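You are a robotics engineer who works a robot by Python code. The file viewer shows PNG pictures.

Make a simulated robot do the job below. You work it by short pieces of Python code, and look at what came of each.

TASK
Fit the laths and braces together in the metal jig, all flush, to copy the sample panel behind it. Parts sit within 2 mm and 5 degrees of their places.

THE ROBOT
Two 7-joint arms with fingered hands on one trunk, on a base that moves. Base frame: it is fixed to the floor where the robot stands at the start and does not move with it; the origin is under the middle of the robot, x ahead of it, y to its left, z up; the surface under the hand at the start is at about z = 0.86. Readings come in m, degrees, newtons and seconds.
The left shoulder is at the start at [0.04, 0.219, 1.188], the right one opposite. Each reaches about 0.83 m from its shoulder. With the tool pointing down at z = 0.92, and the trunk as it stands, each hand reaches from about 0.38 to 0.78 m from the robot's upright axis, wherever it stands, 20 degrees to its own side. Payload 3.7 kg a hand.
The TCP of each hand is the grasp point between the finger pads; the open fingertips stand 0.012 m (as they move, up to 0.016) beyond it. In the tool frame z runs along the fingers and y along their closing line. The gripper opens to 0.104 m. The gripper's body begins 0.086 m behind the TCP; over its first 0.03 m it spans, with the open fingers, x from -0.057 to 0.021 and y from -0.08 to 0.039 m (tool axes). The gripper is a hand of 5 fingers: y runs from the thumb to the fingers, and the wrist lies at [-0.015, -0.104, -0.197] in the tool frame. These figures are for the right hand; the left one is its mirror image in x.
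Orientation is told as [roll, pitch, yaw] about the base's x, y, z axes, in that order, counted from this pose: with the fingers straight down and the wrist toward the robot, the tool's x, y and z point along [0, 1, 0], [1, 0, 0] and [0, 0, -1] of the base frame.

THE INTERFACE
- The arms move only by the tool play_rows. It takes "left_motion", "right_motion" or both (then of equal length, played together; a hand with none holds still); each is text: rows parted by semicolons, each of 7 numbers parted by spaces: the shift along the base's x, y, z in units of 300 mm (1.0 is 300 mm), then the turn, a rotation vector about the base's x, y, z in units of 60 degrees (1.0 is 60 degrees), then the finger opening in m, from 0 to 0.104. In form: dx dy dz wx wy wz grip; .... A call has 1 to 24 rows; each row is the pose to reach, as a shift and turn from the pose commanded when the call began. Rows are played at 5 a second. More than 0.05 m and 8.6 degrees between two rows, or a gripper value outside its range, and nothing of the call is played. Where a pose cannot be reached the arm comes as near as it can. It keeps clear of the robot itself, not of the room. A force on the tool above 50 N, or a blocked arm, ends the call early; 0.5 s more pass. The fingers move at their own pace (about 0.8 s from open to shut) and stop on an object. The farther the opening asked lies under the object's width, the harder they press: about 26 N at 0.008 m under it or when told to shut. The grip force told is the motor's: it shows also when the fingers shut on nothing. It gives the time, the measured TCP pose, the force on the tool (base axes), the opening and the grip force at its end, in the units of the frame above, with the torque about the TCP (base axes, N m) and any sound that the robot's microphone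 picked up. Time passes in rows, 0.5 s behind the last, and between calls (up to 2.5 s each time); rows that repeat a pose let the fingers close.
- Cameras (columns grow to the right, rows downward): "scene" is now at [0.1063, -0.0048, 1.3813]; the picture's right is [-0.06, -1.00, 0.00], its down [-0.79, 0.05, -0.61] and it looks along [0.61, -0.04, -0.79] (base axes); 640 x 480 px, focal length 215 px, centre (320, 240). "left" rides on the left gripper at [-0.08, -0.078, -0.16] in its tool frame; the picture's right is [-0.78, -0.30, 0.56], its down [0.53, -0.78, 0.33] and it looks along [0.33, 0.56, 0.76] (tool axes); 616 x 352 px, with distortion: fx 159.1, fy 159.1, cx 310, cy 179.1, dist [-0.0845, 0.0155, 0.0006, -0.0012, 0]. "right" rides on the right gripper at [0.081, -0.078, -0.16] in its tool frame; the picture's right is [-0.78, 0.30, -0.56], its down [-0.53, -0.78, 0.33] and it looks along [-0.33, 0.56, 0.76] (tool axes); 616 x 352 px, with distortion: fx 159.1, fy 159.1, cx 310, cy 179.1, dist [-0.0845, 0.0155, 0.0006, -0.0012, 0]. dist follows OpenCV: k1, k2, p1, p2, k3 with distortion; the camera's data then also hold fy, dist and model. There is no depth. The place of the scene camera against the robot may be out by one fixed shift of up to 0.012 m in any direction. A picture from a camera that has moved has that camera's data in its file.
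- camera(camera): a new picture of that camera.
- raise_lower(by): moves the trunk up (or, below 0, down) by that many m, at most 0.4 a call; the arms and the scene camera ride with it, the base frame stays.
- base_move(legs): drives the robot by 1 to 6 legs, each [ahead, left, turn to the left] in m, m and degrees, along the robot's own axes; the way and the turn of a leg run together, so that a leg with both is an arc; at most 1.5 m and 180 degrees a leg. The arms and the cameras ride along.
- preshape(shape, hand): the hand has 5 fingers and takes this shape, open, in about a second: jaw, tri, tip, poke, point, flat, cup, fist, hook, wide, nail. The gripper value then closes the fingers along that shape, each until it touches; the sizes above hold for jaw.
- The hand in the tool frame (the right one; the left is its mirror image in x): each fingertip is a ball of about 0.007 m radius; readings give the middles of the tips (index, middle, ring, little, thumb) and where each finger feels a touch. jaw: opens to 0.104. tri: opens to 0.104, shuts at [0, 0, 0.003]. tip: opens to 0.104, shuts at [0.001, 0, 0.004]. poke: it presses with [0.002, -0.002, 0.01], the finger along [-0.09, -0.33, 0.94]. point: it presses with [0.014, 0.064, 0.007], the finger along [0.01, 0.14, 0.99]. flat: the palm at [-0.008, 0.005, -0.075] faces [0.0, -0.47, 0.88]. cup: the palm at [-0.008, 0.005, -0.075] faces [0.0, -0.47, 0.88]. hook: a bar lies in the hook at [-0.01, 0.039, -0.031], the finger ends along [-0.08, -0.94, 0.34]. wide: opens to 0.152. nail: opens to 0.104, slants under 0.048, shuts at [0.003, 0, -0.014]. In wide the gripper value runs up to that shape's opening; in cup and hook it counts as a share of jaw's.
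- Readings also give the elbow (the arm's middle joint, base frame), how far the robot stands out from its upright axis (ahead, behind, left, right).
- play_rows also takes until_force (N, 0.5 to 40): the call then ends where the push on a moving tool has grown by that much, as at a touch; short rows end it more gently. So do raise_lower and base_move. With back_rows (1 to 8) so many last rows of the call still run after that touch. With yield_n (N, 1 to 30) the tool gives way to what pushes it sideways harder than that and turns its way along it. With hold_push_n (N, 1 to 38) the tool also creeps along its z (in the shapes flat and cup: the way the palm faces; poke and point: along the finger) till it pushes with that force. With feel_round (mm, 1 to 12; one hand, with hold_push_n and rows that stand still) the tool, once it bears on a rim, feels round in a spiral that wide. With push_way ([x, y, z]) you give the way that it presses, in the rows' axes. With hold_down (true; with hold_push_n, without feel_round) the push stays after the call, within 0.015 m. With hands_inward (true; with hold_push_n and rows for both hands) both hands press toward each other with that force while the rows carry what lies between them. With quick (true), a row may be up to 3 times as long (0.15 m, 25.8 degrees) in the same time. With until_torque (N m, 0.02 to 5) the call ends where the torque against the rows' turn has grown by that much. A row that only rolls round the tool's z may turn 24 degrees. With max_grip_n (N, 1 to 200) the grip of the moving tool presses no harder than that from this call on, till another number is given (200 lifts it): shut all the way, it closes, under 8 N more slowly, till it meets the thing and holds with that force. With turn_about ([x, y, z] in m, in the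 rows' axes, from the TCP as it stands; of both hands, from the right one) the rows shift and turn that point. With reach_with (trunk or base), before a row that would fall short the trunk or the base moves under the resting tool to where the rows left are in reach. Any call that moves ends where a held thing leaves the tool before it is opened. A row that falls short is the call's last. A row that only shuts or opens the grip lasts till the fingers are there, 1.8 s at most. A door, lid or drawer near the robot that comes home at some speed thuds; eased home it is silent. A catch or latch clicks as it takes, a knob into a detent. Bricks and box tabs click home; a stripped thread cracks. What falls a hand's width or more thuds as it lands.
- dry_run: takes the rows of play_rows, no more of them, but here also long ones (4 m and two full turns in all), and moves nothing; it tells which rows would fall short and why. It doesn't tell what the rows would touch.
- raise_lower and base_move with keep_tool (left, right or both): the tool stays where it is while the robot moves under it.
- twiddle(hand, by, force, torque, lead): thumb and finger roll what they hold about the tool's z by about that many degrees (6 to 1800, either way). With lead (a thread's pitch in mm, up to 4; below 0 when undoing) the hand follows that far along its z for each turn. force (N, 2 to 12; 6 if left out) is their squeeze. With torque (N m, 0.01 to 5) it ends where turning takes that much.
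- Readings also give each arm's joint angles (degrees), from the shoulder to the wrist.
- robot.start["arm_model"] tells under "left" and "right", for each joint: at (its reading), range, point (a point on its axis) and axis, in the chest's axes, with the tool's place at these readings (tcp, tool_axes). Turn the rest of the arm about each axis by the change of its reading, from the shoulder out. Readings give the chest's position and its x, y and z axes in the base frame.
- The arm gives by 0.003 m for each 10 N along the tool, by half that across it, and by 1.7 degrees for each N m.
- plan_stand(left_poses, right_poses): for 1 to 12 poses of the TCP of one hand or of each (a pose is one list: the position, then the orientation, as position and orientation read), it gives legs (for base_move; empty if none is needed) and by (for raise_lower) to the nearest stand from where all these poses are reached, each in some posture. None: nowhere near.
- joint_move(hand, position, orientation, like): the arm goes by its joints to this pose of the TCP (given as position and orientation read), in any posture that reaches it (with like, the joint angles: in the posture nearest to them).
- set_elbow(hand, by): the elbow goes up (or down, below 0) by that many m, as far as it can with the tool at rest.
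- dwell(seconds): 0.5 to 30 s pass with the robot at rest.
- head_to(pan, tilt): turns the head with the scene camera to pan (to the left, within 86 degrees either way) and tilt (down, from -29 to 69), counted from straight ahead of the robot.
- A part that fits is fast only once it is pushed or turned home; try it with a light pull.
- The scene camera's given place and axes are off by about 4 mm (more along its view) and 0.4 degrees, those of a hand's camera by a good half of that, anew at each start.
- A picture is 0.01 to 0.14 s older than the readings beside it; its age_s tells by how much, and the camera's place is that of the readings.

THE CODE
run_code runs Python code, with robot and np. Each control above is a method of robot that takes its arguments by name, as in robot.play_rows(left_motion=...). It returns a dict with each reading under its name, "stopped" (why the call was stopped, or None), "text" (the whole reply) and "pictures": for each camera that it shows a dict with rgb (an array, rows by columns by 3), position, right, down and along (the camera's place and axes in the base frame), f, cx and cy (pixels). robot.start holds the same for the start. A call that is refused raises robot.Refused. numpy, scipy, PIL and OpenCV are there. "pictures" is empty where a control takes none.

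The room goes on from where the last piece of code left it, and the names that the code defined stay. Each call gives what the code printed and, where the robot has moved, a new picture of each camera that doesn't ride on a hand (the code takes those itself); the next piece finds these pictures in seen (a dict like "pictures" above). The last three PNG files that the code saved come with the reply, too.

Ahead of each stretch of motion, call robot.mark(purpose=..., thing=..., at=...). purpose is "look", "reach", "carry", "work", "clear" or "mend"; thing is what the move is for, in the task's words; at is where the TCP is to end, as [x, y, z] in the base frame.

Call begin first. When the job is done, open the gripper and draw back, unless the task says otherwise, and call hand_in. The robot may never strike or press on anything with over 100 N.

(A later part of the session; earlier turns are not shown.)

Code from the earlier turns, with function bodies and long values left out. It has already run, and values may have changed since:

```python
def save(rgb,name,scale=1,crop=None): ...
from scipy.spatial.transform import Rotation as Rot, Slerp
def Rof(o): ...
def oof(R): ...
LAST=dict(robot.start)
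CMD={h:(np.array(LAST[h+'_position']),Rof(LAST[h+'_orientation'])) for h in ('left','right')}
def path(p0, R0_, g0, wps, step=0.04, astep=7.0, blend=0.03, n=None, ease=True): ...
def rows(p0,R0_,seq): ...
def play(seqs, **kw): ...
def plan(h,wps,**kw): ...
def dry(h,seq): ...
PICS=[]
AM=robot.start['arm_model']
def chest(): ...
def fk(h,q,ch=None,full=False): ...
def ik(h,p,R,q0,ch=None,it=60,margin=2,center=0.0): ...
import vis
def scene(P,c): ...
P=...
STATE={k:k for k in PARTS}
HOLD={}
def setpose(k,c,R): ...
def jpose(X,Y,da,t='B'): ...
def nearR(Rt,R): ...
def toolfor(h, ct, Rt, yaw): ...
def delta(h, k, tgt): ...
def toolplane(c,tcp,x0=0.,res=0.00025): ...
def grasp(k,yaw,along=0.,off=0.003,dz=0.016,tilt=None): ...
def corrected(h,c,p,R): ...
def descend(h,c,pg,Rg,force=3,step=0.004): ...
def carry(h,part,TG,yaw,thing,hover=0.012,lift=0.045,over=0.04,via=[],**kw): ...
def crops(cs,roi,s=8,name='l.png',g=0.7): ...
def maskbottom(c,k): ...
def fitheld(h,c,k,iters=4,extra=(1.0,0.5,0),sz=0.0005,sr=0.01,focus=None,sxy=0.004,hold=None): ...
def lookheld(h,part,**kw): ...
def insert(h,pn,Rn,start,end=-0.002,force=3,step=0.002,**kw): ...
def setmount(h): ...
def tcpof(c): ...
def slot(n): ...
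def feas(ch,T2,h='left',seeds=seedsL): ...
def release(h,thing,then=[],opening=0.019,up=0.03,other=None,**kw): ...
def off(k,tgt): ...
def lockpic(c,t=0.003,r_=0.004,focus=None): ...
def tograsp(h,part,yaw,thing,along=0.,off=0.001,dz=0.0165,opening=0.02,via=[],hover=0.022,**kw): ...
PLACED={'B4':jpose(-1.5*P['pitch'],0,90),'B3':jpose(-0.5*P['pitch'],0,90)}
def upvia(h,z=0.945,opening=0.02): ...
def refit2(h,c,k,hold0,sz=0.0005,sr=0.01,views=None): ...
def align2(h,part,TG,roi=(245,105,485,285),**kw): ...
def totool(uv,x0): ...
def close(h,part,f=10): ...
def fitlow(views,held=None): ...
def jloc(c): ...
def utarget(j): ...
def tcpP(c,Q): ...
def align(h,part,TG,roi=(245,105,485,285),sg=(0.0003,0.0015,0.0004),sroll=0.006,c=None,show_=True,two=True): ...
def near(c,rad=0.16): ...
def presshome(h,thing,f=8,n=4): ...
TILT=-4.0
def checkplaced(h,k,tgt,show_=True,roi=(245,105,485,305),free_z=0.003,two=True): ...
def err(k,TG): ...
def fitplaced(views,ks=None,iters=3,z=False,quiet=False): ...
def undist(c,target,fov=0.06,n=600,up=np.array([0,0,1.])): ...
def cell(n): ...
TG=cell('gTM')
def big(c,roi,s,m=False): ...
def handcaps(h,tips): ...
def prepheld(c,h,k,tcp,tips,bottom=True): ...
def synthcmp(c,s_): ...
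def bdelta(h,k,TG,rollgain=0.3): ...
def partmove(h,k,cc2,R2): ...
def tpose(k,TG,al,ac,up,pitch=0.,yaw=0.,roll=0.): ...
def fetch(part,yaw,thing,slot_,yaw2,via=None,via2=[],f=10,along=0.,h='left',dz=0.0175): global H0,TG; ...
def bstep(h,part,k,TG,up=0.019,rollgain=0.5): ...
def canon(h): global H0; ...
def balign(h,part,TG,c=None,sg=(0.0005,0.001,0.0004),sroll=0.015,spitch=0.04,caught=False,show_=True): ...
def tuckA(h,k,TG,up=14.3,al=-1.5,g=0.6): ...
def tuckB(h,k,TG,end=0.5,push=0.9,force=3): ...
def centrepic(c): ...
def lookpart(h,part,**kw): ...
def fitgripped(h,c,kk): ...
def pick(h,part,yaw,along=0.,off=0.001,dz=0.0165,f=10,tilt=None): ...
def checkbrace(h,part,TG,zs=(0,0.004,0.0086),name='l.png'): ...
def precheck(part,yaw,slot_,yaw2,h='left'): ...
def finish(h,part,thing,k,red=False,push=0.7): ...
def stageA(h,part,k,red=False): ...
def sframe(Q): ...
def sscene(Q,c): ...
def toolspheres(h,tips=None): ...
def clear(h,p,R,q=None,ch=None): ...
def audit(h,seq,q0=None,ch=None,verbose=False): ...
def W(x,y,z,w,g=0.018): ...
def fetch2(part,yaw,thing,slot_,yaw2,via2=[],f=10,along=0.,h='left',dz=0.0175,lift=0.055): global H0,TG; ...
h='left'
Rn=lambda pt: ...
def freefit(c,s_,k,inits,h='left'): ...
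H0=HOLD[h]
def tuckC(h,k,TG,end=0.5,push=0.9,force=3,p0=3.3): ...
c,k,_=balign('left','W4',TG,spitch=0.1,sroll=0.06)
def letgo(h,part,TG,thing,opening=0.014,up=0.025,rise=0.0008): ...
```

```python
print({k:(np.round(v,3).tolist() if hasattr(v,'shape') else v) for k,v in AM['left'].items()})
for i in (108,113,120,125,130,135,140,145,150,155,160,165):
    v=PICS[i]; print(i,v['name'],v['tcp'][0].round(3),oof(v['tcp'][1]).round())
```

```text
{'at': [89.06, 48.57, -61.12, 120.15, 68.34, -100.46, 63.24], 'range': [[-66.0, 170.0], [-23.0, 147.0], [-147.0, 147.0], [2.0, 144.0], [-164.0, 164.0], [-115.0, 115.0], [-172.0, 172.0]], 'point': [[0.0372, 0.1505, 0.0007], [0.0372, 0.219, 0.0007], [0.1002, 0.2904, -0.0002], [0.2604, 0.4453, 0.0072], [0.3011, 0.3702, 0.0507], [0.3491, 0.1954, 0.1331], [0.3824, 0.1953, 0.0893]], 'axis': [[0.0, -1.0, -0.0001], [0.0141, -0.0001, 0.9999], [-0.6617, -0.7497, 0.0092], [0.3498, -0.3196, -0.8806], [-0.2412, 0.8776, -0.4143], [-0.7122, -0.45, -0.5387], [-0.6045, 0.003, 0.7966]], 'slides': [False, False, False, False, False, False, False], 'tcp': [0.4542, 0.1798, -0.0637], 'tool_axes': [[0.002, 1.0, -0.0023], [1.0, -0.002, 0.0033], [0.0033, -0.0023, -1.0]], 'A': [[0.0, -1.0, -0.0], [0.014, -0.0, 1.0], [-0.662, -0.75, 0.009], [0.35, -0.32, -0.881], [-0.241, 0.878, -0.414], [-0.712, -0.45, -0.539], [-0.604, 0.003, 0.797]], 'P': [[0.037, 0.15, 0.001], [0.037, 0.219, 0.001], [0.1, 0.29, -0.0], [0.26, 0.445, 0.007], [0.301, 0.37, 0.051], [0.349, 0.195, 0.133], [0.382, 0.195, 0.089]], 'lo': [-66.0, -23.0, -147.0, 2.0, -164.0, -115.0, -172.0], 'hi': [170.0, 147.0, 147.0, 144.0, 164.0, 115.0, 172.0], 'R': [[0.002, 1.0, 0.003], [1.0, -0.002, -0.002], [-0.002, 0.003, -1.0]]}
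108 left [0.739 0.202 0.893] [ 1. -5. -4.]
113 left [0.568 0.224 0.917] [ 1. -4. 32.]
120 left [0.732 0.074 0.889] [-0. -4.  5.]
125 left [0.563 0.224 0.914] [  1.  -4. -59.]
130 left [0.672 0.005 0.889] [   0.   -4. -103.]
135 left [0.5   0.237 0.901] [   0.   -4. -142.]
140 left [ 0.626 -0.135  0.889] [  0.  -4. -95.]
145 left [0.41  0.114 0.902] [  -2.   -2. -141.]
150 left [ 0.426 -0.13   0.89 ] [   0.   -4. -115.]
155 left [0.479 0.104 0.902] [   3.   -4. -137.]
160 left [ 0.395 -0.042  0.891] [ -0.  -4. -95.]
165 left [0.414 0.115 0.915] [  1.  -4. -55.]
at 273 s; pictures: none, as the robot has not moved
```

```python
def sols(h,p,R,ch,n=60,seed=0):
    rng=np.random.default_rng(seed); m=AM[h]; out=[]
    for i in range(n):
        q0=m['lo']+(m['hi']-m['lo'])*rng.uniform(0.1,0.9,7); q,e=ik(h,p,R,q0,ch,it=80,center=0.15)
        if e<1e-3 and not any(np.abs(q-o).max()<20 for o in out): out.append(q)
    return out
ch=chest(); pg4,Rg4=grasp(STATE['R4'],5,0,0,0.018); print(pg4,oof(Rg4))
for hh in('left','right'):
  for q in sols(hh,pg4,Rg4,ch):
    m=AM[hh]; print(hh,q.round(),'margin',np.minimum(q-m['lo'],m['hi']-q).min().round(),'elbow',fk(hh,q,ch,True)[2][3].round(2),clear(hh,pg4,Rg4,q,ch).round(3))
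for sl in('rBL','rTR'):
  for yw in(36,-144):
    ct,Rt=cell(sl); pt=ct+[0,0,0.009]; R2_=Rof([0,TILT,yw])
    for q in sols('left',pt,R2_,ch,40):
        m=AM['left']; print(sl,yw,q.round(),'margin',np.minimum(q-m['lo'],m['hi']-q).min().round(),'elbow',fk('left',q,ch,True)[2][3].round(2))
```

```text
[ 0.35826929 -0.15215618  0.89046919] [ 0.         -4.          5.44543331]
left [   2.  -11.  -38.  128.  129.  112. -137.] margin 3.0 elbow [0.14 0.04 0.88] [0.034 0.287 0.132 0.329 0.881]
left [  91.   15. -115.  128. -124.  106.  -28.] margin 9.0 elbow [0.45 0.02 1.19] [0.034 0.287 0.073 0.297 1.091]
left [  -3.  -18.  -35.  128.  -57. -105.   37.] margin 5.0 elbow [0.1  0.03 0.89] [0.034 0.287 0.135 0.33  0.89 ]
left [  92.   15. -116.  128.   56. -106.  152.] margin 9.0 elbow [0.45 0.02 1.19] [0.034 0.287 0.073 0.296 1.091]
left [ 112.    0. -133.  128. -112.   82.  -15.] margin 14.0 elbow [ 0.4  -0.04  1.3 ] [0.034 0.287 0.084 0.271 1.102]
right [  2. -19. -38. 121. -13. -92.  -6.] margin 4.0 elbow [ 0.02 -0.17  0.89] [0.029 0.292 0.126 0.302 0.894]
right [  45.   12.  -73.  121. -162.   89. -130.] margin 2.0 elbow [ 0.1  -0.41  0.97] [0.029 0.292 0.114 0.186 0.971]
right [  66.   15.  -92.  121. -152.   80. -109.] margin 12.0 elbow [ 0.15 -0.46  1.06] [0.029 0.292 0.11  0.142 1.064]
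right [ 113.   -5. -132.  121.   33.  -50.  123.] margin 15.0 elbow [ 0.21 -0.37  1.3 ] [0.029 0.292 0.107 0.155 1.102]
right [ 30.   6. -60. 121.  10. -94.  34.] margin 21.0 elbow [ 0.07 -0.36  0.92] [0.029 0.292 0.118 0.244 0.921]
right [  91.   10. -114.  121.   34.  -66.   95.] margin 23.0 elbow [ 0.19 -0.45  1.19] [0.029 0.292 0.107 0.158 1.091]
right [ 71.  15. -96. 121.  29. -78.  75.] margin 23.0 elbow [ 0.16 -0.46  1.08] [0.029 0.292 0.109 0.139 1.08 ]
right [  92.    9. -114.  121. -146.   66.  -84.] margin 18.0 elbow [ 0.19 -0.45  1.19] [0.029 0.292 0.107 0.159 1.091]
rBL -144 [ 104.  101. -119.   96.  -58.   95.   60.] margin 20.0 elbow [0.28 0.41 1.17]
rBL -144 [-41.  71.  38.  96. -68. 106.  65.] margin 9.0 elbow [0.26 0.41 1.11]
rBL -144 [108.  19. 123.  96.  49.  86. -29.] margin 24.0 elbow [0.46 0.09 1.27]
rBL -144 [  31.  101.  -60.   96.  133.  -84. -129.] margin 31.0 elbow [0.3  0.4  1.23]
rBL -144 [ -37.   70.   36.   96.  111. -109. -114.] margin 6.0 elbow [0.26 0.41 1.1 ]
rBL -144 [ 59.  99. -82.  96. -52.  88.  55.] margin 27.0 elbow [0.29 0.41 1.21]
rBL -144 [ 88.  10. 106.  96.  67. 106. -41.] margin 9.0 elbow [0.46 0.03 1.17]
rBL -144 [  86.   10.  105.   96. -112. -107.  138.] margin 8.0 elbow [0.46 0.03 1.16]
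rBL -144 [ -64.   78.   52.   96.  119.  -98. -119.] margin 2.0 elbow [0.27 0.41 1.15]
rBL -144 [ 11. 104. -45.  96. -42.  80.  47.] margin 35.0 elbow [0.31 0.39 1.25]
rBL -144 [134.  39. 140.  96.  15.  68.  -1.] margin 7.0 elbow [0.41 0.21 1.34]
rBL -144 [ 134.  107. -140.   96.  114. -104. -115.] margin 7.0 elbow [0.27 0.41 1.12]
rTR 36 [  11.   12.    8.  126.  155.  113. -137.] margin 2.0 elbow [0.26 0.14 0.89]
rTR 36 [-57. 122.  28. 126.  52. -82. 140.] margin 9.0 elbow [0.42 0.27 1.27]
rTR 36 [  22.  -20.   30.  126.  132.   90. -167.] margin 3.0 elbow [ 0.21 -0.03  0.91]
rTR 36 [ -51.  133.   15.  126. -124.   72.  -33.] margin 14.0 elbow [0.42 0.23 1.31]
rTR 36 [  26.   63.  -36.  126. -154.  113.  -77.] margin 2.0 elbow [0.36 0.32 1.05]
rTR 36 [ 17. -12.  23. 126. -43. -97.  20.] margin 11.0 elbow [0.22 0.02 0.9 ]
rTR 36 [  83.   72. -103.  126.   42.  -99.  124.] margin 16.0 elbow [0.4  0.32 1.17]
rTR 36 [  25.   62.  -35.  126.   25. -113.  102.] margin 2.0 elbow [0.36 0.32 1.05]
rTR 36 [  63.   72.  -80.  126. -142.  103.  -61.] margin 12.0 elbow [0.39 0.32 1.14]
rTR 36 [  11.    9.   10.  126.  -29. -111.   39.] margin 4.0 elbow [0.25 0.13 0.89]
rTR 36 [  65.   72.  -83.  126.   39. -103.  120.] margin 12.0 elbow [0.39 0.32 1.14]
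rTR 36 [ 117.   62. -144.  126.   50.  -87.  136.] margin 3.0 elbow [0.42 0.29 1.24]
rTR -144 [ 100.   67. -124.   76.  -41.   84.   62.] margin 23.0 elbow [0.42 0.3  1.2 ]
rTR -144 [-61. 126.  18.  76. -17.  75.  47.] margin 5.0 elbow [0.43 0.25 1.27]
rTR -144 [107.  10. 136.  76.  54.  92.   1.] margin 11.0 elbow [0.45 0.03 1.27]
rTR -144 [ -64.  122.   26.   76.  156.  -77. -128.] margin 2.0 elbow [0.43 0.27 1.25]
rTR -144 [  40.   60.  -32.   76.  105. -108. -103.] margin 7.0 elbow [0.39 0.3  1.07]
rTR -144 [ 44.  63. -41.  76. -70. 104.  76.] margin 11.0 elbow [0.39 0.3  1.09]
rTR -144 [  55.   67.  -58.   76.  117.  -99. -106.] margin 16.0 elbow [0.4  0.31 1.12]
rTR -144 [ 92.  -1. 112.  76.  77. 110.  -8.] margin 5.0 elbow [ 0.44 -0.02  1.19]
rTR -144 [ 62.  68. -68.  76. -60.  96.  72.] margin 19.0 elbow [0.4  0.31 1.13]
at 273 s; pictures: none, as the robot has not moved
```

```python
def margin(h,q): m=AM[h]; return np.minimum(q-m['lo'],m['hi']-q).min()
p0,R0=CMD[h]
viaR=[(np.r_[p0[:2],0.945],R0,0.016),W(0.46,0.10,0.945,-50),W(0.43,-0.04,0.94,-15),W(0.385,-0.11,0.936,0)]
seq=plan(h,viaR+[(pg4+[0,0,0.04],Rg4,0.018),(pg4+[0,0,0.022],Rg4,0.018),(pg4,Rg4,0.018)],blend=0.03)
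print(len(seq),dry(h,seq)[:600]); q=audit(h,seq,verbose=True)
```

```text
15 left hand would fall short: row 6, 7, 8, 9, 10, 11, 12, 13, 14, 15 (row 6: joint 4 at its end (1 is at the shoulder); short by 0.005 m and 1.0 degrees; another posture of the arm reaches the last pose; with reach_with the robot looks for a place from which the rows are in reach)
left fingertips at the last pose, as now bent (base frame): [[0.373, -0.158, 0.887], [0.372, -0.141, 0.888], [0.345, -0.128, 0.946], [0.342, -0.118, 0.952], [0.343, -0.153, 0.886]]
[0.436 0.235 0.942] [ 0.359  0.613  0.345  0.534  1.153  0.335 -0.   ] [ 64. 125. -89. 121. 127. -42. -62.]
[0.443 0.199 0.945] [ 0.327  0.58   0.345  0.534  1.153  0.312 -0.   ] [ 64. 123. -87. 126. 119. -36. -47.]
[0.449 0.162 0.945] [ 0.295  0.546  0.345  0.534  1.151  0.29  -0.   ] [ 59. 120. -83. 131. 107. -29. -28.]
[0.456 0.125 0.945] [ 0.265  0.512  0.345  0.534  1.149  0.271 -0.   ] [ 51. 116. -75. 135.  87. -24.  -1.]
[0.457 0.089 0.945] [ 0.236  0.482  0.326  0.534  1.145  0.249 -0.   ] [ 53. 109. -75. 140.  61. -30.  31.]
[0.452 0.062 0.944] [ 0.214  0.462  0.296  0.531  1.141  0.228 -0.008] [ 54. 102. -74. 142.  49. -41.  49.]
[0.446 0.036 0.943] [ 0.192  0.446  0.261  0.498  1.138  0.212 -0.021] [ 50.  93. -66. 142.  46. -53.  60.]
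[0.441 0.009 0.942] [ 0.163  0.41   0.219  0.458  1.133  0.203 -0.029] [ 43.  81. -55. 142.  42. -70.  68.]
[ 0.435 -0.017  0.941] [ 0.132  0.376  0.174  0.416  1.088  0.204 -0.029] [ 41.  66. -51. 142.  37. -90.  74.]
[ 0.425 -0.044  0.94 ] [ 0.108  0.343  0.138  0.379  1.061  0.211 -0.022] [  48.   54.  -59.  142.   31. -106.   84.]
[ 0.408 -0.074  0.938] [ 0.097  0.313  0.119  0.349  1.113  0.225 -0.01 ] [  71.   46.  -87.  142.   36. -111.  109.]
[ 0.388 -0.105  0.936] [ 0.075  0.286  0.109  0.322  1.131  0.248 -0.   ] [  90.   33. -107.  140.   49. -109.  134.]
[ 0.368 -0.136  0.932] [ 0.058  0.268  0.091  0.294  1.131  0.276 -0.   ] [  96.   21. -111.  134.   59. -108.  147.]
[ 0.358 -0.152  0.907] [ 0.044  0.276  0.076  0.29   1.107  0.298 -0.   ] [  94.   15. -114.  129.   59. -106.  152.]
[ 0.358 -0.152  0.89 ] [ 0.034  0.287  0.073  0.297  1.091  0.304 -0.   ] [  91.   15. -116.  128.   56. -106.  152.]
min clearance hand-sample 0.034 hand-room 0.268 arm-sample 0.073 arm-room 0.290 arm z 1.06 wrist dist 0.203 ikerr -0.0286
at 273 s; pictures: scene
```

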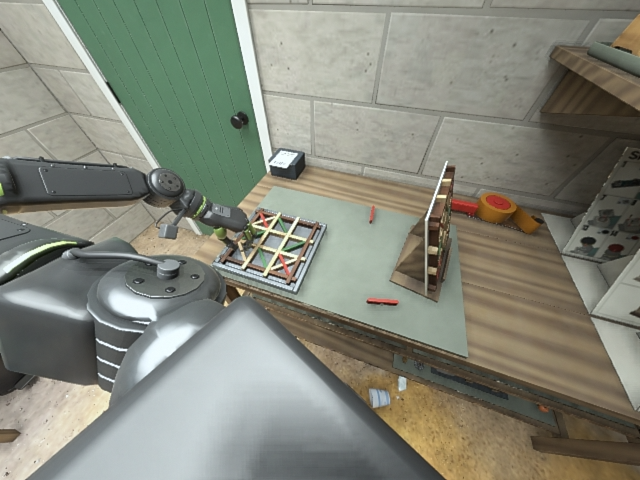

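```python
cands={'a':[W(0.49,0.10,0.945,-50),W(0.49,-0.03,0.94,-18),W(0.40,-0.12,0.936,0)],
'b':[W(0.47,0.10,0.945,-62),W(0.47,-0.04,0.94,-40),W(0.41,-0.11,0.936,-12)],
'c':[W(0.44,0.10,0.945,-67),W(0.42,-0.04,0.94,-67),W(0.38,-0.13,0.936,-40)],
'd':[W(0.52,0.10,0.945,-35),W(0.50,-0.03,0.94,0),W(0.41,-0.11,0.936,5)]}
for n_,v in cands.items():
    seq=plan(h,[(np.r_[p0[:2],0.945],R0,0.016)]+v+[(pg4+[0,0,0.04],Rg4,0.018),(pg4+[0,0,0.022],Rg4,0.018),(pg4,Rg4,0.018)],blend=0.04)
    print(n_,len(seq),dry(h,seq).split('\n')[0][:330]); q=audit(h,seq); print(q.round())
```

```text
a 15 every row is in reach
min clearance hand-sample 0.034 hand-room 0.263 arm-sample 0.073 arm-room 0.290 arm z 1.09 wrist dist 0.249 ikerr -0.0000
[  91.   15. -116.  128.   56. -106.  152.]
b 16 every row is in reach
min clearance hand-sample 0.034 hand-room 0.268 arm-sample 0.073 arm-room 0.290 arm z 1.09 wrist dist 0.237 ikerr -0.0004
[  91.   15. -116.  128.   56. -106.  152.]
c 20 left hand would fall short: row 9, 10, 11, 12, 13, 14, 15, 16, 17, 18, 19, 20 (row 9: joint 4 at its end (1 is at the shoulder); short by 0.01 m and 2.0 degrees; another posture of the arm reaches the last pose; with reach_with the robot looks for a place from which the rows are in reach)
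min clearance hand-sample 0.034 hand-room 0.271 arm-sample 0.073 arm-room 0.290 arm z 1.05 wrist dist 0.222 ikerr -0.0134
[  92.   15. -116.  128.   56. -106.  152.]
d 17 left hand would fall short: row 8, 9, 10, 11, 12, 13, 14, 15, 16, 17 (row 8: joint 2, 5 at its end (1 is at the shoulder); short by 0.026 m and 7.0 degrees; another posture of the arm reaches the last pose; with reach_with the robot looks for a place from which the rows are in reach)
min clearance hand-sample 0.034 hand-room 0.260 arm-sample 0.073 arm-room 0.286 arm z 1.09 wrist dist 0.257 ikerr -0.0000
[  92.   15. -116.  128.   56. -106.  152.]
at 273 s; pictures: scene
```

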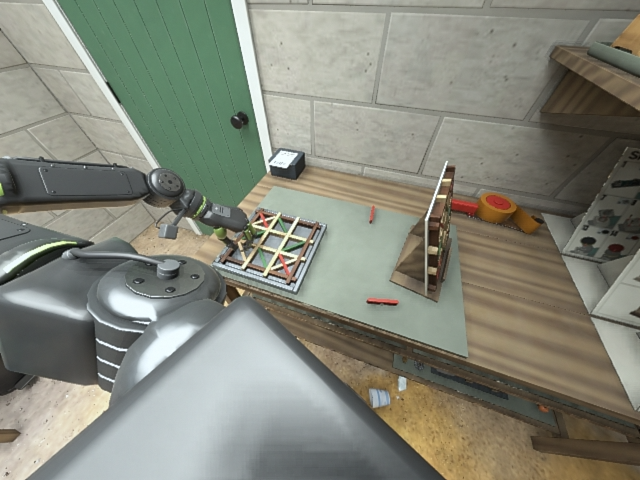

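```python
def track(h,seq,q0=None,ch=None,center=0.0,sub=3,verbose=True,p0=None):
    q=np.array(LAST[h+'_joint angles'] if q0 is None else q0,float); ch=ch or chest(); pp,RR=p0 or CMD[h]; out=[]
    for p,R,g in seq:
        for t in np.linspace(0,1,sub+1)[1:]:
            q,e=ik(h,pp+(p-pp)*t,Rot.from_rotvec(Rot.from_matrix(R@RR.T).as_rotvec()*t).as_matrix()@RR,q,ch,center=center)
        pp,RR=p,R; el=fk(h,q,ch,True)[2][3]; out.append(q)
        if verbose: print(p.round(3),oof(R).round(),q.round(),'elbow',el.round(2),clear(h,p,R,q,ch)[:4].round(3),'%.3f'%e)
    return q
seq=plan(h,[(np.r_[p0[:2],0.945],R0,0.016)]+cands['a']+[(pg4+[0,0,0.04],Rg4,0.018),(pg4+[0,0,0.022],Rg4,0.018),(pg4,Rg4,0.018)],blend=0.04)
q=track(h,seq)
print(robot.dry_run(left_motion=rows(*CMD[h],seq)).keys())
```

```text
[0.438 0.234 0.942] [  0.   1. -66.] [ 56. 125. -85. 121. 133. -38. -67.] elbow [0.17 0.42 1.28] [0.358 0.611 0.345 0.534] 0.000
[0.452 0.198 0.945] [  0.  -0. -62.] [ 50. 122. -79. 125. 129. -30. -54.] elbow [0.19 0.42 1.29] [0.327 0.574 0.345 0.534] 0.000
[0.466 0.161 0.945] [  0.  -2. -57.] [ 39. 119. -69. 128. 121. -20. -38.] elbow [0.22 0.41 1.3 ] [0.297 0.536 0.345 0.534] 0.000
[0.48  0.124 0.945] [  0.  -3. -53.] [ 15. 121. -51. 130. 106.  -7. -13.] elbow [0.27 0.38 1.33] [0.27  0.498 0.345 0.534] 0.000
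[0.488 0.087 0.944] [  0.  -4. -46.] [-19. 140. -33. 134. 122.  21.  -8.] elbow [0.34 0.26 1.41] [0.243 0.462 0.307 0.534] 0.000
[0.49  0.057 0.943] [ -0.  -4. -39.] [-26. 145. -25. 137. 147.  27. -19.] elbow [0.36 0.22 1.41] [0.213 0.436 0.269 0.499] 0.000
[0.49  0.029 0.942] [  0.  -4. -33.] [-29. 145. -18. 138. 162.  32. -25.] elbow [0.37 0.21 1.4 ] [0.171 0.414 0.245 0.478] 0.011
[0.49  0.001 0.941] [  0.  -4. -26.] [-33. 145. -15. 138. 162.  36. -19.] elbow [0.38 0.2  1.39] [0.13  0.389 0.236 0.472] 0.038
[ 0.482 -0.028  0.94 ] [  0.  -4. -19.] [-37. 145. -12. 139. 162.  42. -13.] elbow [0.39 0.2  1.38] [0.091 0.351 0.228 0.468] 0.066
[ 0.461 -0.059  0.939] [ -0.  -4. -12.] [-41. 145. -10. 142. 162.  49.  -9.] elbow [0.4  0.19 1.37] [0.067 0.317 0.223 0.465] 0.096
[ 0.434 -0.086  0.937] [-0. -4. -7.] [-46. 145.  -6. 142. 162.  52.  -5.] elbow [0.42 0.18 1.35] [0.068 0.292 0.214 0.46 ] 0.124
[ 0.405 -0.114  0.936] [-0. -4. -1.] [-52. 145.  -1. 142. 162.  56.  -1.] elbow [0.43 0.17 1.33] [0.066 0.273 0.206 0.457] 0.153
[ 0.375 -0.139  0.933] [ 0. -4.  3.] [-64. 145.   7. 142. 162.  66.  -1.] elbow [0.45 0.16 1.29] [0.053 0.263 0.203 0.456] 0.179
[ 0.358 -0.152  0.908] [ 0. -4.  5.] [-64. 145.   6. 142. 162.  63.   2.] elbow [0.45 0.16 1.29] [0.045 0.275 0.203 0.456] 0.188
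[ 0.358 -0.152  0.89 ] [ 0. -4.  5.] [-64. 145.   6. 142. 162.  62.   2.] elbow [0.45 0.16 1.29] [0.034 0.287 0.206 0.458] 0.186
dict_keys(['stopped', 'text', 'every row is in reach', 'left fingertips at the last pose, as now bent (base frame)', 'pictures'])
at 273 s; pictures: scene
```

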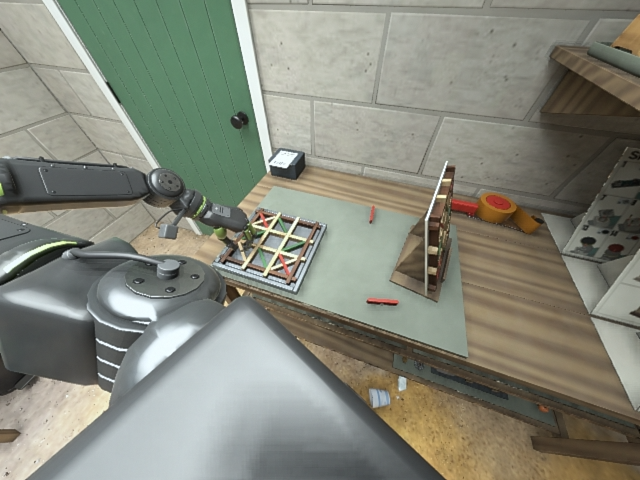

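```python
cands={'b':[W(0.47,0.10,0.945,-62),W(0.47,-0.04,0.94,-40),W(0.41,-0.11,0.936,-12)],
'e':[W(0.455,0.10,0.945,-70),W(0.485,-0.03,0.94,-45),W(0.42,-0.11,0.936,-12)],
'f':[W(0.46,0.06,0.945,-65),W(0.48,-0.05,0.94,-32),W(0.405,-0.12,0.936,-5)]}
for n_,v in cands.items():
    seq=plan(h,[(np.r_[p0[:2],0.945],R0,0.016)]+v+[(pg4+[0,0,0.04],Rg4,0.018),(pg4+[0,0,0.022],Rg4,0.018),(pg4,Rg4,0.018)],blend=0.04)
    print(n_,len(seq),dry(h,seq).split('\n')[0][:330]); q=audit(h,seq); q=track(h,seq)
```

```text
b 16 every row is in reach
min clearance hand-sample 0.034 hand-room 0.268 arm-sample 0.073 arm-room 0.290 arm z 1.09 wrist dist 0.237 ikerr -0.0004
[0.437 0.234 0.942] [  0.   1. -67.] [ 56. 125. -85. 121. 133. -39. -67.] elbow [0.17 0.42 1.28] [0.358 0.612 0.345 0.534] 0.000
[0.447 0.196 0.945] [  0.  -0. -66.] [ 52. 122. -80. 125. 130. -33. -58.] elbow [0.19 0.42 1.28] [0.324 0.575 0.345 0.534] 0.000
[0.456 0.158 0.945] [  0.  -2. -64.] [ 46. 118. -73. 127. 124. -27. -47.] elbow [0.22 0.42 1.29] [0.29  0.538 0.345 0.534] 0.000
[0.465 0.12  0.945] [  0.  -3. -62.] [ 35. 115. -63. 130. 114. -21. -31.] elbow [0.25 0.41 1.29] [0.257 0.502 0.345 0.534] 0.000
[0.469 0.081 0.944] [  0.  -4. -59.] [ 18. 113. -47. 133.  85. -15.   5.] elbow [0.28 0.39 1.3 ] [0.225 0.468 0.325 0.534] 0.000
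[0.47  0.042 0.943] [ -0.  -4. -53.] [ 22. 102. -43. 136.  60. -31.  34.] elbow [0.3  0.4  1.24] [0.192 0.436 0.285 0.521] 0.000
[0.47  0.003 0.942] [ -0.  -4. -47.] [ 25.  87. -38. 138.  50. -51.  46.] elbow [0.33 0.38 1.17] [0.157 0.405 0.242 0.481] 0.000
[ 0.465 -0.032  0.94 ] [  0.  -4. -40.] [ 29.  72. -38. 140.  42. -70.  53.] elbow [0.36 0.35 1.1 ] [0.128 0.382 0.201 0.443] 0.000
[ 0.454 -0.056  0.939] [ -0.  -4. -33.] [ 33.  61. -42. 141.  35. -85.  60.] elbow [0.38 0.31 1.06] [0.107 0.362 0.17  0.413] 0.000
[ 0.44  -0.074  0.938] [  0.  -4. -26.] [ 35.  52. -46. 142.  28. -98.  66.] elbow [0.39 0.26 1.03] [0.09  0.337 0.145 0.388] 0.000
[ 0.425 -0.092  0.937] [  0.  -4. -19.] [  38.   43.  -50.  142.   21. -110.   72.] elbow [0.39 0.22 1.  ] [0.076 0.315 0.126 0.365] 0.000
[ 0.409 -0.109  0.936] [ -0.  -4. -13.] [  61.   42.  -77.  140.   29. -113.   98.] elbow [0.44 0.18 1.07] [0.063 0.296 0.109 0.34 ] 0.000
[ 0.391 -0.125  0.934] [ 0. -4. -6.] [  80.   34.  -96.  137.   42. -113.  122.] elbow [0.47 0.12 1.14] [0.054 0.28  0.099 0.315] 0.000
[ 0.371 -0.142  0.931] [-0. -4.  1.] [  88.   23. -104.  134.   52. -113.  139.] elbow [0.47 0.07 1.17] [0.052 0.268 0.089 0.294] 0.000
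[ 0.358 -0.152  0.908] [ 0. -4.  5.] [  87.   18. -108.  129.   54. -113.  147.] elbow [0.46 0.04 1.16] [0.045 0.275 0.077 0.293] 0.000
[ 0.358 -0.152  0.89 ] [ 0. -4.  5.] [  85.   17. -110.  128.   51. -112.  148.] elbow [0.46 0.03 1.15] [0.034 0.287 0.076 0.3  ] 0.000
e 17 every row is in reach
min clearance hand-sample 0.034 hand-room 0.267 arm-sample 0.073 arm-room 0.291 arm z 1.09 wrist dist 0.244 ikerr -0.0000
[0.436 0.234 0.942] [  0.   1. -67.] [ 56. 125. -85. 121. 133. -39. -68.] elbow [0.17 0.43 1.28] [0.358 0.612 0.345 0.534] 0.000
[0.442 0.196 0.945] [  0.  -0. -68.] [ 53. 122. -81. 124. 131. -35. -61.] elbow [0.19 0.42 1.28] [0.323 0.577 0.345 0.534] 0.000
[0.447 0.158 0.945] [  0.  -2. -69.] [ 49. 118. -76. 127. 126. -31. -53.] elbow [0.21 0.42 1.28] [0.287 0.543 0.345 0.534] 0.000
[0.453 0.12  0.945] [  0.  -3. -69.] [ 43. 114. -68. 129. 119. -27. -42.] elbow [0.24 0.41 1.27] [0.253 0.509 0.345 0.534] 0.000
[0.459 0.082 0.944] [  0.  -4. -66.] [ 32. 109. -57. 132. 101. -22. -18.] elbow [0.27 0.4  1.27] [0.221 0.474 0.331 0.534] 0.000
[0.468 0.045 0.943] [  0.  -4. -59.] [ 28. 102. -48. 134.  73. -29.  16.] elbow [0.3  0.4  1.24] [0.192 0.44  0.294 0.529] 0.000
[0.476 0.01  0.942] [  0.  -4. -53.] [ 31.  90. -45. 135.  58. -43.  34.] elbow [0.33 0.39 1.19] [0.162 0.408 0.255 0.493] 0.000
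[ 0.478 -0.02   0.94 ] [  0.  -4. -46.] [ 33.  79. -44. 136.  49. -58.  45.] elbow [0.35 0.36 1.14] [0.139 0.383 0.219 0.46 ] 0.000
[ 0.472 -0.042  0.939] [  0.  -4. -39.] [ 35.  70. -44. 138.  41. -71.  54.] elbow [0.37 0.34 1.1 ] [0.121 0.371 0.189 0.432] 0.000
[ 0.46  -0.06   0.938] [  0.  -4. -32.] [ 37.  62. -47. 140.  35. -84.  62.] elbow [0.38 0.3  1.07] [0.105 0.355 0.163 0.407] 0.000
[ 0.447 -0.077  0.938] [  0.  -4. -26.] [ 39.  53. -50. 141.  29. -97.  69.] elbow [0.4  0.26 1.04] [0.09  0.332 0.141 0.384] 0.000
[ 0.433 -0.093  0.937] [ -0.  -4. -19.] [  41.   45.  -53.  140.   23. -108.   75.] elbow [0.4  0.22 1.02] [0.076 0.31  0.121 0.361] 0.000
[ 0.416 -0.11   0.936] [  0.  -4. -12.] [  58.   42.  -73.  139.   28. -113.   95.] elbow [0.44 0.18 1.06] [0.063 0.292 0.105 0.337] 0.000
[ 0.396 -0.126  0.934] [ 0. -4. -5.] [  78.   34.  -95.  137.   41. -113.  121.] elbow [0.47 0.13 1.13] [0.053 0.277 0.095 0.313] 0.000
[ 0.373 -0.142  0.931] [ 0. -4.  1.] [  88.   24. -104.  133.   52. -113.  139.] elbow [0.47 0.07 1.17] [0.051 0.267 0.088 0.293] 0.000
[ 0.358 -0.152  0.908] [ 0. -4.  5.] [  87.   18. -108.  129.   54. -113.  147.] elbow [0.46 0.04 1.16] [0.044 0.275 0.077 0.293] 0.000
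[ 0.358 -0.152  0.89 ] [ 0. -4.  5.] [  85.   17. -110.  128.   51. -112.  148.] elbow [0.46 0.03 1.15] [0.034 0.287 0.076 0.3  ] 0.000
f 17 every row is in reach
min clearance hand-sample 0.034 hand-room 0.265 arm-sample 0.073 arm-room 0.291 arm z 1.09 wrist dist 0.247 ikerr -0.0000
[0.436 0.234 0.942] [  0.   1. -67.] [ 56. 125. -85. 121. 133. -39. -67.] elbow [0.17 0.42 1.28] [0.358 0.612 0.345 0.534] 0.000
[0.442 0.196 0.945] [  0.  -0. -67.] [ 52. 122. -80. 125. 130. -34. -59.] elbow [0.19 0.42 1.29] [0.323 0.577 0.345 0.534] 0.000
[0.447 0.158 0.945] [  0.  -1. -66.] [ 46. 119. -74. 128. 124. -28. -49.] elbow [0.21 0.42 1.29] [0.288 0.543 0.345 0.534] 0.000
[0.452 0.119 0.945] [  0.  -2. -66.] [ 38. 115. -65. 131. 115. -23. -35.] elbow [0.24 0.41 1.29] [0.253 0.508 0.345 0.534] 0.000
[0.457 0.081 0.945] [  0.  -3. -65.] [ 27. 111. -52. 133.  98. -20. -14.] elbow [0.27 0.4  1.28] [0.22  0.474 0.328 0.534] 0.000
[0.463 0.044 0.944] [  0.  -4. -59.] [ 23. 103. -44. 135.  71. -28.  20.] elbow [0.3  0.4  1.25] [0.19  0.442 0.292 0.527] 0.000
[0.468 0.018 0.943] [ -0.  -4. -52.] [ 26.  94. -42. 137.  57. -41.  37.] elbow [0.32 0.39 1.2 ] [0.169 0.419 0.263 0.5  ] 0.000
[ 0.472 -0.004  0.942] [  0.  -4. -46.] [ 28.  84. -40. 138.  49. -54.  46.] elbow [0.34 0.38 1.16] [0.152 0.399 0.234 0.474] 0.000
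[ 0.474 -0.027  0.941] [ -0.  -4. -39.] [ 31.  74. -40. 139.  43. -68.  53.] elbow [0.36 0.35 1.11] [0.136 0.38  0.204 0.446] 0.000
[ 0.471 -0.047  0.94 ] [  0.  -4. -32.] [ 34.  64. -42. 139.  37. -82.  60.] elbow [0.38 0.32 1.07] [0.109 0.363 0.174 0.418] 0.000
[ 0.46  -0.067  0.939] [  0.  -4. -25.] [ 37.  55. -45. 140.  30. -94.  66.] elbow [0.39 0.28 1.04] [0.088 0.335 0.147 0.391] 0.000
[ 0.443 -0.085  0.938] [ -0.  -4. -19.] [  39.   46.  -50.  140.   24. -106.   73.] elbow [0.4  0.23 1.02] [0.08  0.313 0.125 0.367] 0.000
[ 0.424 -0.102  0.937] [ -0.  -4. -12.] [  54.   43.  -68.  139.   27. -113.   92.] elbow [0.43 0.19 1.05] [0.071 0.293 0.107 0.342] 0.000
[ 0.402 -0.121  0.935] [ 0. -4. -5.] [  77.   36.  -93.  137.   40. -113.  119.] elbow [0.46 0.14 1.13] [0.058 0.276 0.094 0.315] 0.000
[ 0.375 -0.141  0.932] [-0. -4.  2.] [  88.   24. -104.  133.   52. -113.  139.] elbow [0.47 0.07 1.17] [0.051 0.265 0.087 0.293] 0.000
[ 0.358 -0.152  0.908] [ 0. -4.  5.] [  87.   18. -108.  129.   54. -113.  147.] elbow [0.46 0.04 1.16] [0.044 0.275 0.077 0.293] 0.000
[ 0.358 -0.152  0.89 ] [ 0. -4.  5.] [  85.   17. -110.  128.   51. -112.  148.] elbow [0.46 0.03 1.15] [0.034 0.287 0.076 0.3  ] 0.000
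at 273 s; pictures: scene
```

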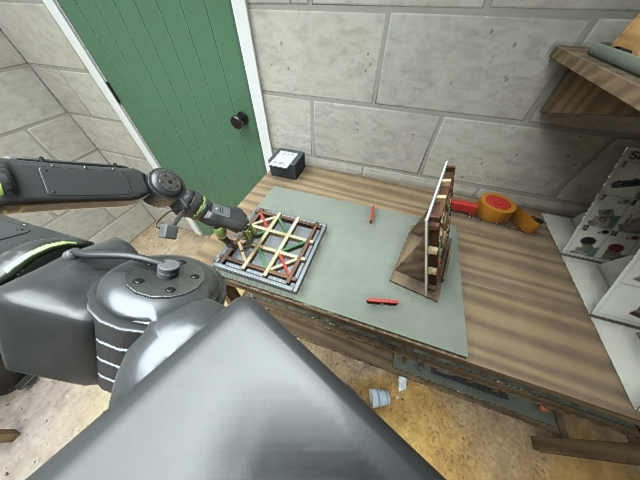

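```python
viaR=cands['e']
seq=plan(h,[(np.r_[p0[:2],0.945],R0,0.016)]+viaR+[(pg4+[0,0,0.04],Rg4,0.018),(pg4+[0,0,0.022],Rg4,0.018)],blend=0.04)
robot.mark(purpose='reach',thing='red brace',at=pg4.round(4).tolist())
i=next(i for i,s in enumerate(seq) if s[0][1]<-0.05)
r=play({h:seq[:i+1]}); print(LAST['left_elbow'])
q=track(h,seq[i+1:]); t=dry(h,seq[i+1:]); print(t[:100])
assert q[0]>70 and LAST['left_joint angles'][4]>28 and not r['stopped'] and 'every row' in t
r=play({h:seq[i+1:]}); print(LAST['left_elbow'])
c=lookpart('left','R4')
save(vis.overlay(c,P,scene,(200,40,560,352),3),'l.png')
```

```text
t 275.9 stop None left [0.4562, -0.0654, 0.938] [0.4, -4.2, -30.8] F [-0.2, 0.3, -0.9] T [-0.04, 0.02, -0.01] w 0.0173 gf 0.0 q [36.9, 59.6, -46.5, 141.3, 32.5, -88.2, 63.8] {}
[0.3871, 0.289, 1.0616]
[ 0.443 -0.082  0.937] [ -0.  -4. -24.] [  39.   51.  -50.  141.   27. -100.   70.] elbow [0.4  0.25 1.03] [0.086 0.325 0.134 0.377] 0.000
[ 0.428 -0.099  0.936] [ -0.  -4. -17.] [  41.   42.  -54.  140.   21. -112.   77.] elbow [0.4  0.21 1.01] [0.072 0.304 0.115 0.354] 0.000
[ 0.41  -0.116  0.935] [ -0.  -4. -10.] [  67.   40.  -83.  139.   33. -113.  106.] elbow [0.45 0.16 1.09] [0.059 0.286 0.1   0.328] 0.000
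[ 0.387 -0.132  0.933] [ 0. -4. -3.] [  83.   30. -100.  136.   46. -113.  129.] elbow [0.47 0.1  1.15] [0.051 0.272 0.093 0.304] 0.000
[ 0.363 -0.149  0.927] [ 0. -4.  4.] [  89.   20. -106.  132.   56. -113.  145.] elbow [0.46 0.04 1.18] [0.051 0.265 0.081 0.287] 0.000
[ 0.358 -0.152  0.912] [ 0. -4.  5.] [  87.   18. -108.  130.   55. -113.  148.] elbow [0.46 0.03 1.17] [0.048 0.273 0.077 0.291] 0.000
every row is in reach
left fingertips at the last pose, as now bent (base frame): [[0.375, -0.158, 0
t 277.7 stop None left [0.3581, -0.1531, 0.9117] [0.3, -4.1, 5.4] F [-0.9, 0.3, 0.6] T [0.0, 0.01, 0.0] w 0.0174 gf 0.0 q [88.8, 16.8, -108.4, 130.4, 56.6, -112.7, 148.9] {}
[0.4581, 0.0274, 1.1749]
('R4', 0.3588, -0.1529, -85.01) moved [ 0.56 -0.7  -0.46]
at 278 s; pictures: scene, l.png
```

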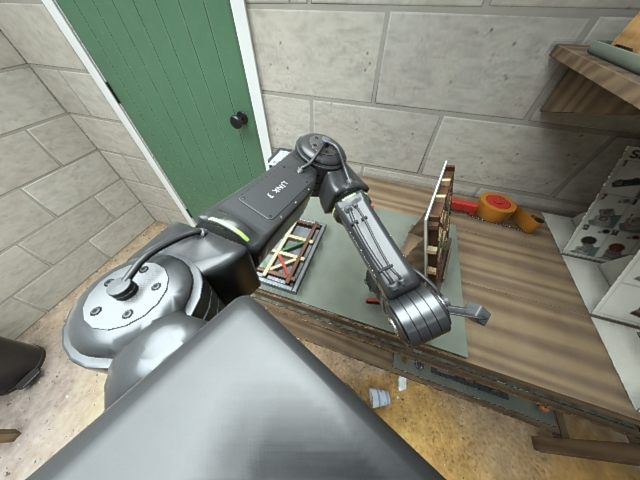

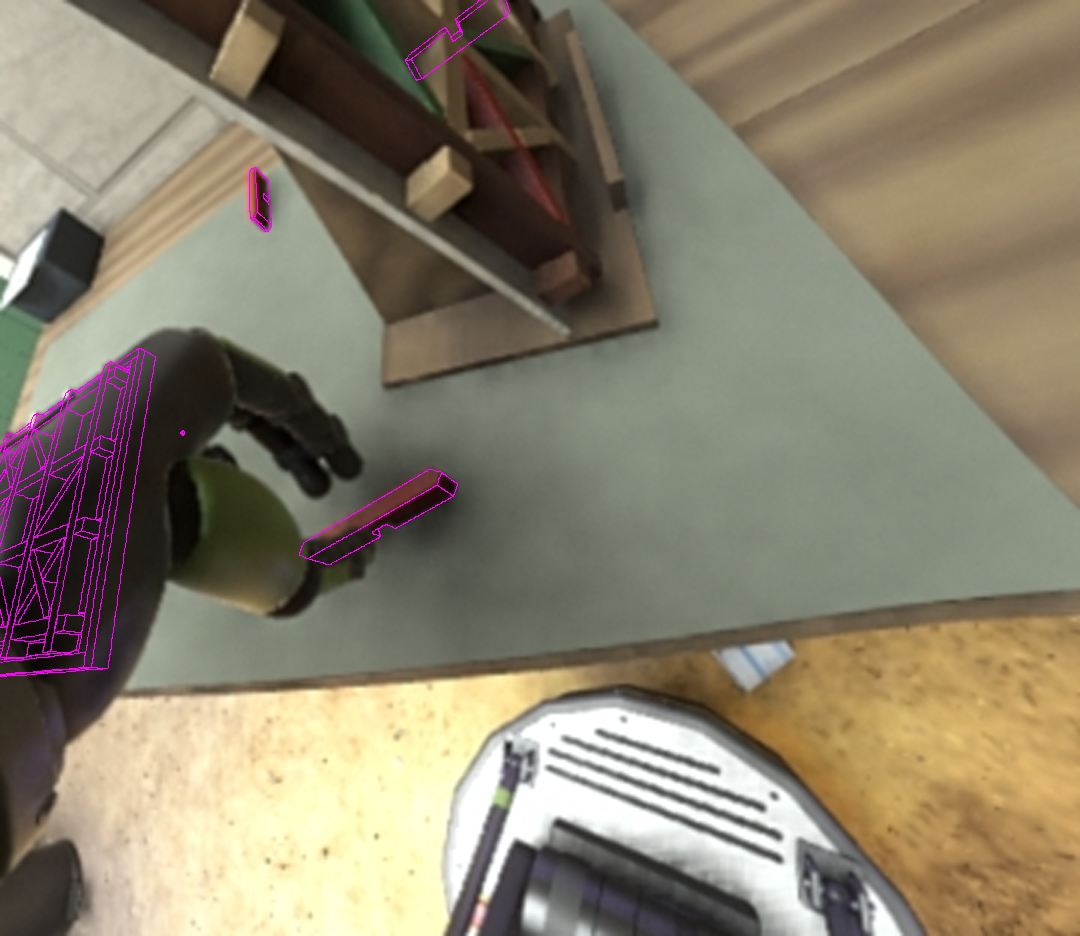

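```python
cR4=c
ct,Rt=cell('rBL'); pt=ct+[0,0,0.009]; R2_=Rof([0,TILT,-144])
backR=[W(0.42,-0.11,0.94,-14,0),W(0.485,-0.03,0.943,-50,0),W(0.455,0.12,0.947,-105,0)]
seq=[(pg4,Rg4,0.018)]+path(pg4,Rg4,0,[(pg4+[0,0,0.042],Rg4,0)]+backR+[(pt+[0,0,0.045],R2_,0),(pt+[0,0,0.022],R2_,0),(pt,R2_,0)],blend=0.03)
print(len(seq),dry(h,seq)[:300]); q=track(h,seq)
```

```text
25 every row is in reach
left fingertips at the last pose, as now bent (base frame): [[0.416, 0.243, 0.899], [0.426, 0.229, 0.899], [0.457, 0.233, 0.957], [0.464, 0.225, 0.963], [0.447, 0.256, 0.898]]
[ 0.358 -0.152  0.89 ] [ 0. -4.  5.] [  87.   17. -111.  129.   53. -111.  149.] elbow [0.46 0.03 1.16] [0.034 0.287 0.074 0.299] 0.000
[ 0.358 -0.152  0.912] [-0. -4.  5.] [  89.   18. -109.  130.   56. -112.  148.] elbow [0.46 0.03 1.18] [0.048 0.273 0.076 0.29 ] 0.000
[ 0.377 -0.14   0.934] [ 0. -4. -0.] [  94.   24. -109.  135.   55. -108.  140.] elbow [0.47 0.07 1.2 ] [0.05  0.268 0.09  0.294] 0.000
[ 0.399 -0.124  0.937] [ 0. -4. -7.] [  97.   33. -112.  138.   49. -100.  130.] elbow [0.47 0.11 1.21] [0.053 0.278 0.096 0.311] 0.000
[ 0.418 -0.109  0.939] [  0.  -4. -14.] [  99.   41. -115.  140.   43.  -92.  120.] elbow [0.47 0.16 1.22] [0.063 0.293 0.105 0.331] 0.000
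[ 0.433 -0.094  0.941] [  0.  -4. -21.] [ 102.   50. -118.  141.   39.  -83.  109.] elbow [0.46 0.21 1.22] [0.075 0.313 0.122 0.355] 0.000
[ 0.446 -0.078  0.941] [  0.  -4. -28.] [ 104.   58. -121.  141.   37.  -73.   98.] elbow [0.44 0.26 1.22] [0.087 0.335 0.143 0.379] 0.000
[ 0.458 -0.063  0.942] [ -0.  -4. -35.] [ 107.   66. -123.  140.   37.  -63.   85.] elbow [0.42 0.29 1.22] [0.1   0.358 0.165 0.403] 0.000
[ 0.471 -0.047  0.942] [  0.  -4. -42.] [ 109.   73. -126.  138.   41.  -54.   70.] elbow [0.39 0.33 1.21] [0.114 0.369 0.188 0.426] 0.000
[ 0.478 -0.03   0.943] [  0.  -4. -49.] [ 113.   79. -128.  135.   49.  -46.   53.] elbow [0.37 0.35 1.2 ] [0.127 0.376 0.212 0.45 ] 0.000
[ 0.48  -0.013  0.943] [  0.  -4. -56.] [ 115.   85. -129.  133.   60.  -42.   33.] elbow [0.35 0.37 1.19] [0.14  0.387 0.235 0.473] 0.000
[0.478 0.006 0.944] [  0.  -4. -63.] [ 117.   91. -129.  131.   74.  -41.   12.] elbow [0.33 0.39 1.18] [0.154 0.403 0.259 0.496] 0.000
[0.474 0.025 0.944] [  0.  -4. -70.] [ 117.   95. -128.  129.   87.  -43.   -8.] elbow [0.31 0.4  1.17] [0.17  0.421 0.281 0.518] 0.000
[0.47  0.044 0.945] [  0.  -4. -77.] [ 118.   98. -127.  126.   98.  -47.  -25.] elbow [0.29 0.4  1.16] [0.187 0.439 0.301 0.531] 0.000
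[0.466 0.063 0.945] [  0.  -4. -84.] [ 119.  101. -126.  123.  106.  -52.  -39.] elbow [0.28 0.41 1.16] [0.202 0.458 0.319 0.531] 0.000
[0.463 0.082 0.946] [  0.  -4. -91.] [ 120.  102. -126.  120.  112.  -58.  -51.] elbow [0.28 0.41 1.15] [0.219 0.478 0.336 0.531] 0.000
[0.459 0.102 0.946] [  0.  -4. -98.] [ 120.  103. -125.  117.  117.  -65.  -61.] elbow [0.27 0.41 1.15] [0.237 0.499 0.342 0.531] 0.000
[0.455 0.122 0.947] [   0.   -4. -105.] [ 121.  104. -125.  114.  120.  -72.  -70.] elbow [0.27 0.41 1.15] [0.255 0.517 0.342 0.531] 0.000
[0.451 0.143 0.947] [   0.   -4. -112.] [ 121.  104. -124.  110.  122.  -79.  -78.] elbow [0.27 0.41 1.15] [0.275 0.535 0.342 0.531] 0.000
[0.447 0.166 0.947] [   0.   -4. -119.] [ 121.  105. -124.  107.  123.  -85.  -86.] elbow [0.27 0.41 1.14] [0.297 0.555 0.342 0.531] 0.000
[0.443 0.188 0.947] [   0.   -4. -126.] [ 121.  105. -123.  104.  123.  -92.  -94.] elbow [0.27 0.41 1.14] [0.321 0.576 0.342 0.531] 0.000
[0.44  0.211 0.947] [   0.   -4. -133.] [ 121.  105. -123.  102.  122.  -98. -101.] elbow [0.27 0.41 1.15] [0.346 0.597 0.342 0.531] 0.000
[0.436 0.233 0.945] [   0.   -4. -140.] [ 121.  105. -123.  100.  121. -104. -109.] elbow [0.27 0.41 1.15] [0.365 0.619 0.342 0.531] 0.000
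[0.434 0.246 0.92 ] [   0.   -4. -144.] [ 119.  104. -126.   97.  119. -102. -116.] elbow [0.27 0.41 1.15] [0.378 0.628 0.342 0.531] 0.000
[0.434 0.246 0.902] [   0.   -4. -144.] [ 118.  103. -129.   96.  118.  -99. -118.] elbow [0.27 0.41 1.15] [0.374 0.627 0.342 0.531] 0.000
at 278 s; pictures: scene
```

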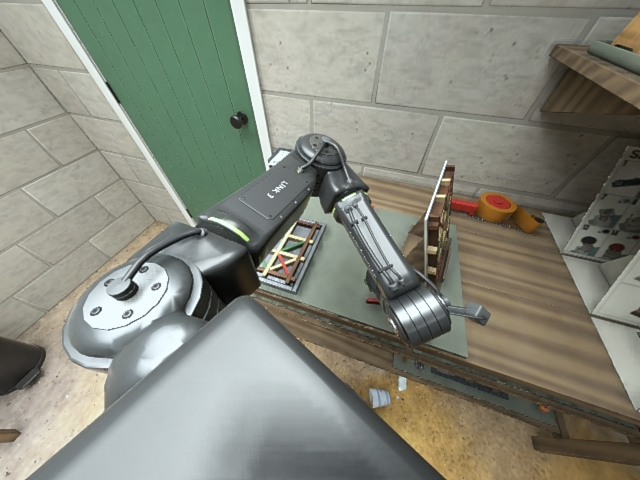

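```python
def fetch2(part,yaw,thing,slot_,yaw2,via2=[],f=10,along=0.,h='left',dz=0.0175,lift=0.055,off=0.0,**kw):
    global H0,TG
    c=pick(h,part,yaw,along=along,off=off,dz=dz,f=f); H0=HOLD[h]
    TG=cell(slot_); carry(h,part,TG,yaw2,thing,lift=lift,over=0.045,hover=0.022,via=via2,blend=0.03,**kw)
    return balign(h,part,TG)
c,k,_=fetch2('R4',5,'red brace','rBL',-144,via2=backR,lift=0.044,dz=0.018,astep=7.6)
```

```text
('R4', 0.3589, -0.1529, -85.07) moved [ 0.04 -0.01 -0.06]
part cost 18
t 279.3 stop None left [0.3583, -0.1518, 0.8905] [0.1, -3.8, 5.0] F [-1.1, -0.5, 0.6] T [-0.02, 0.0, 0.0] w 0.0174 gf 0.0 q [93.5, 14.7, -116.3, 129.8, 57.2, -104.9, 153.1] {}
t 280.6 stop None left [0.3582, -0.152, 0.8906] [0.1, -3.8, 5.0] F [-0.1, -0.1, -0.1] T [0.01, -0.01, 0.01] w 0.0024 gf 10.2 q [93.5, 14.7, -116.3, 129.8, 57.2, -104.9, 153.1] {'left_mean force': [0.28, 0.18, 0.45], 'left_touch': [[-0.0089, 0.0039, 0.0043], [0.0093, 0.003, 0.0042], None, None, [0.0, -0.0033, 0.0028]], 'right_mean force': [0.09, 0.15, -0.21]}
gripped; in tool [-0.2 -0.8  9.5] yaw in tool 2.5 cost 26
t 285.7 stop None left [0.4337, 0.2474, 0.9242] [0.3, -3.9, -146.2] F [0.7, -0.7, -0.3] T [0.01, -0.04, -0.03] w 0.0022 gf 10.2 q [109.8, 102.7, -118.8, 98.1, 120.1, -101.5, -118.5] {'left_touch': [[-0.0087, 0.0037, 0.0048], [0.0086, 0.0037, 0.0037], None, None, [-0.0008, -0.005, 0.0027]]}
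R4@h221 cost [59, 101] [47, 91] pic [-1.6, 0.4, -0.2, 0.1, -2.7, 1.4] slip [-0.5 -0.7 -0.3] turn [-1.8 -1.5 -0.8] near tip over top 2.7
part off target: along -1.6 across 1.3 up 21.0 mm; roll,pitch,yaw [-1.93 -1.68 -0.41]
at 286 s; pictures: scene, l0.png, l.png
```

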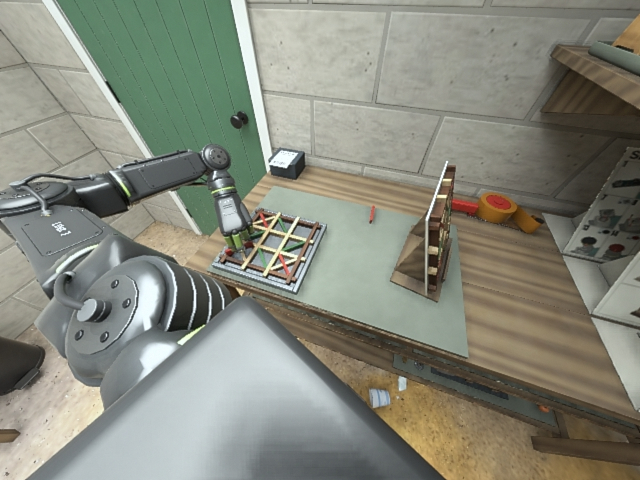

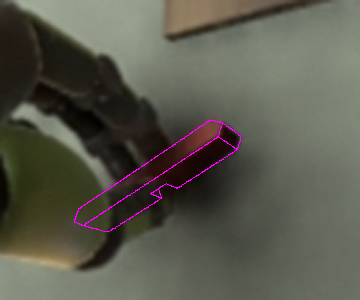

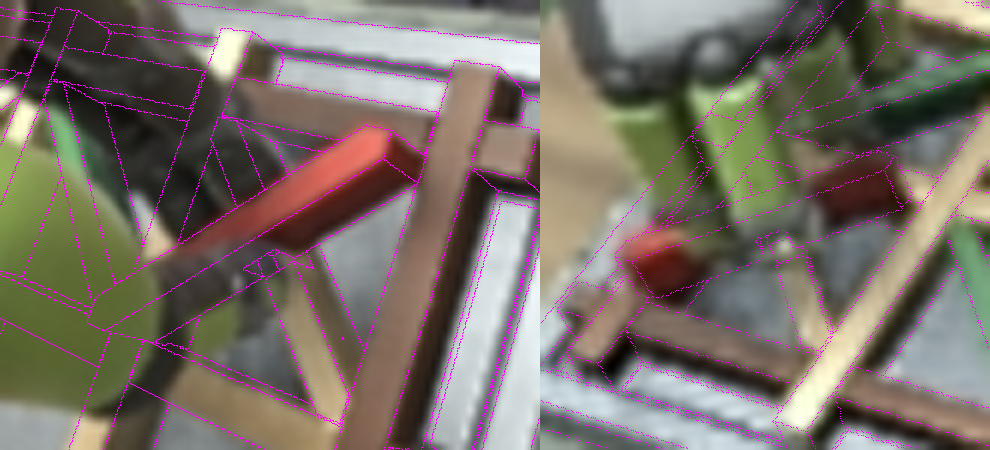

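```python
c,k,_=balign('left','R4',TG,c=c,sroll=0.1); d,w=err(k,TG); assert abs(w[0])<5
c,k,_=stageA('left','R4',k,red=True)
```

```text
R4@h221 cost [57, 102] [47, 91] pic [-1.5, 0.5, -0.3, -0.2, -2.5, 1.1] slip [-0.5 -0.8 -0.3] turn [-2.2 -1.4 -0.8] near tip over top 2.7
part off target: along -1.6 across 1.3 up 21.0 mm; roll,pitch,yaw [-2.3  -1.58 -0.46]
t 287.4 stop None left [0.4338, 0.2455, 0.9169] [-1.0, -3.1, -146.3] F [0.8, 0.1, 1.1] T [0.04, 0.0, 0.0] w 0.0022 gf 10.1 q [109.0, 102.1, -119.3, 98.8, 119.3, -100.2, -117.6] {'left_touch': [[-0.0092, 0.0033, 0.0038], [0.008, 0.0036, 0.0037], None, None, [0.0001, -0.0056, 0.0021]]}
R4@h223 cost [63, 104] [43, 100] pic [-1.3, 0.5, -0.6, -1.0, -2.1, 1.2] slip [-0.4 -0.6  0.2] turn [-1.1  3.2 -1.7] near tip over top -0.0
part off target: along -1.3 across -0.3 up 14.5 mm; roll,pitch,yaw [-0.46  4.06 -1.34]
at 287 s; pictures: scene, l.png
```

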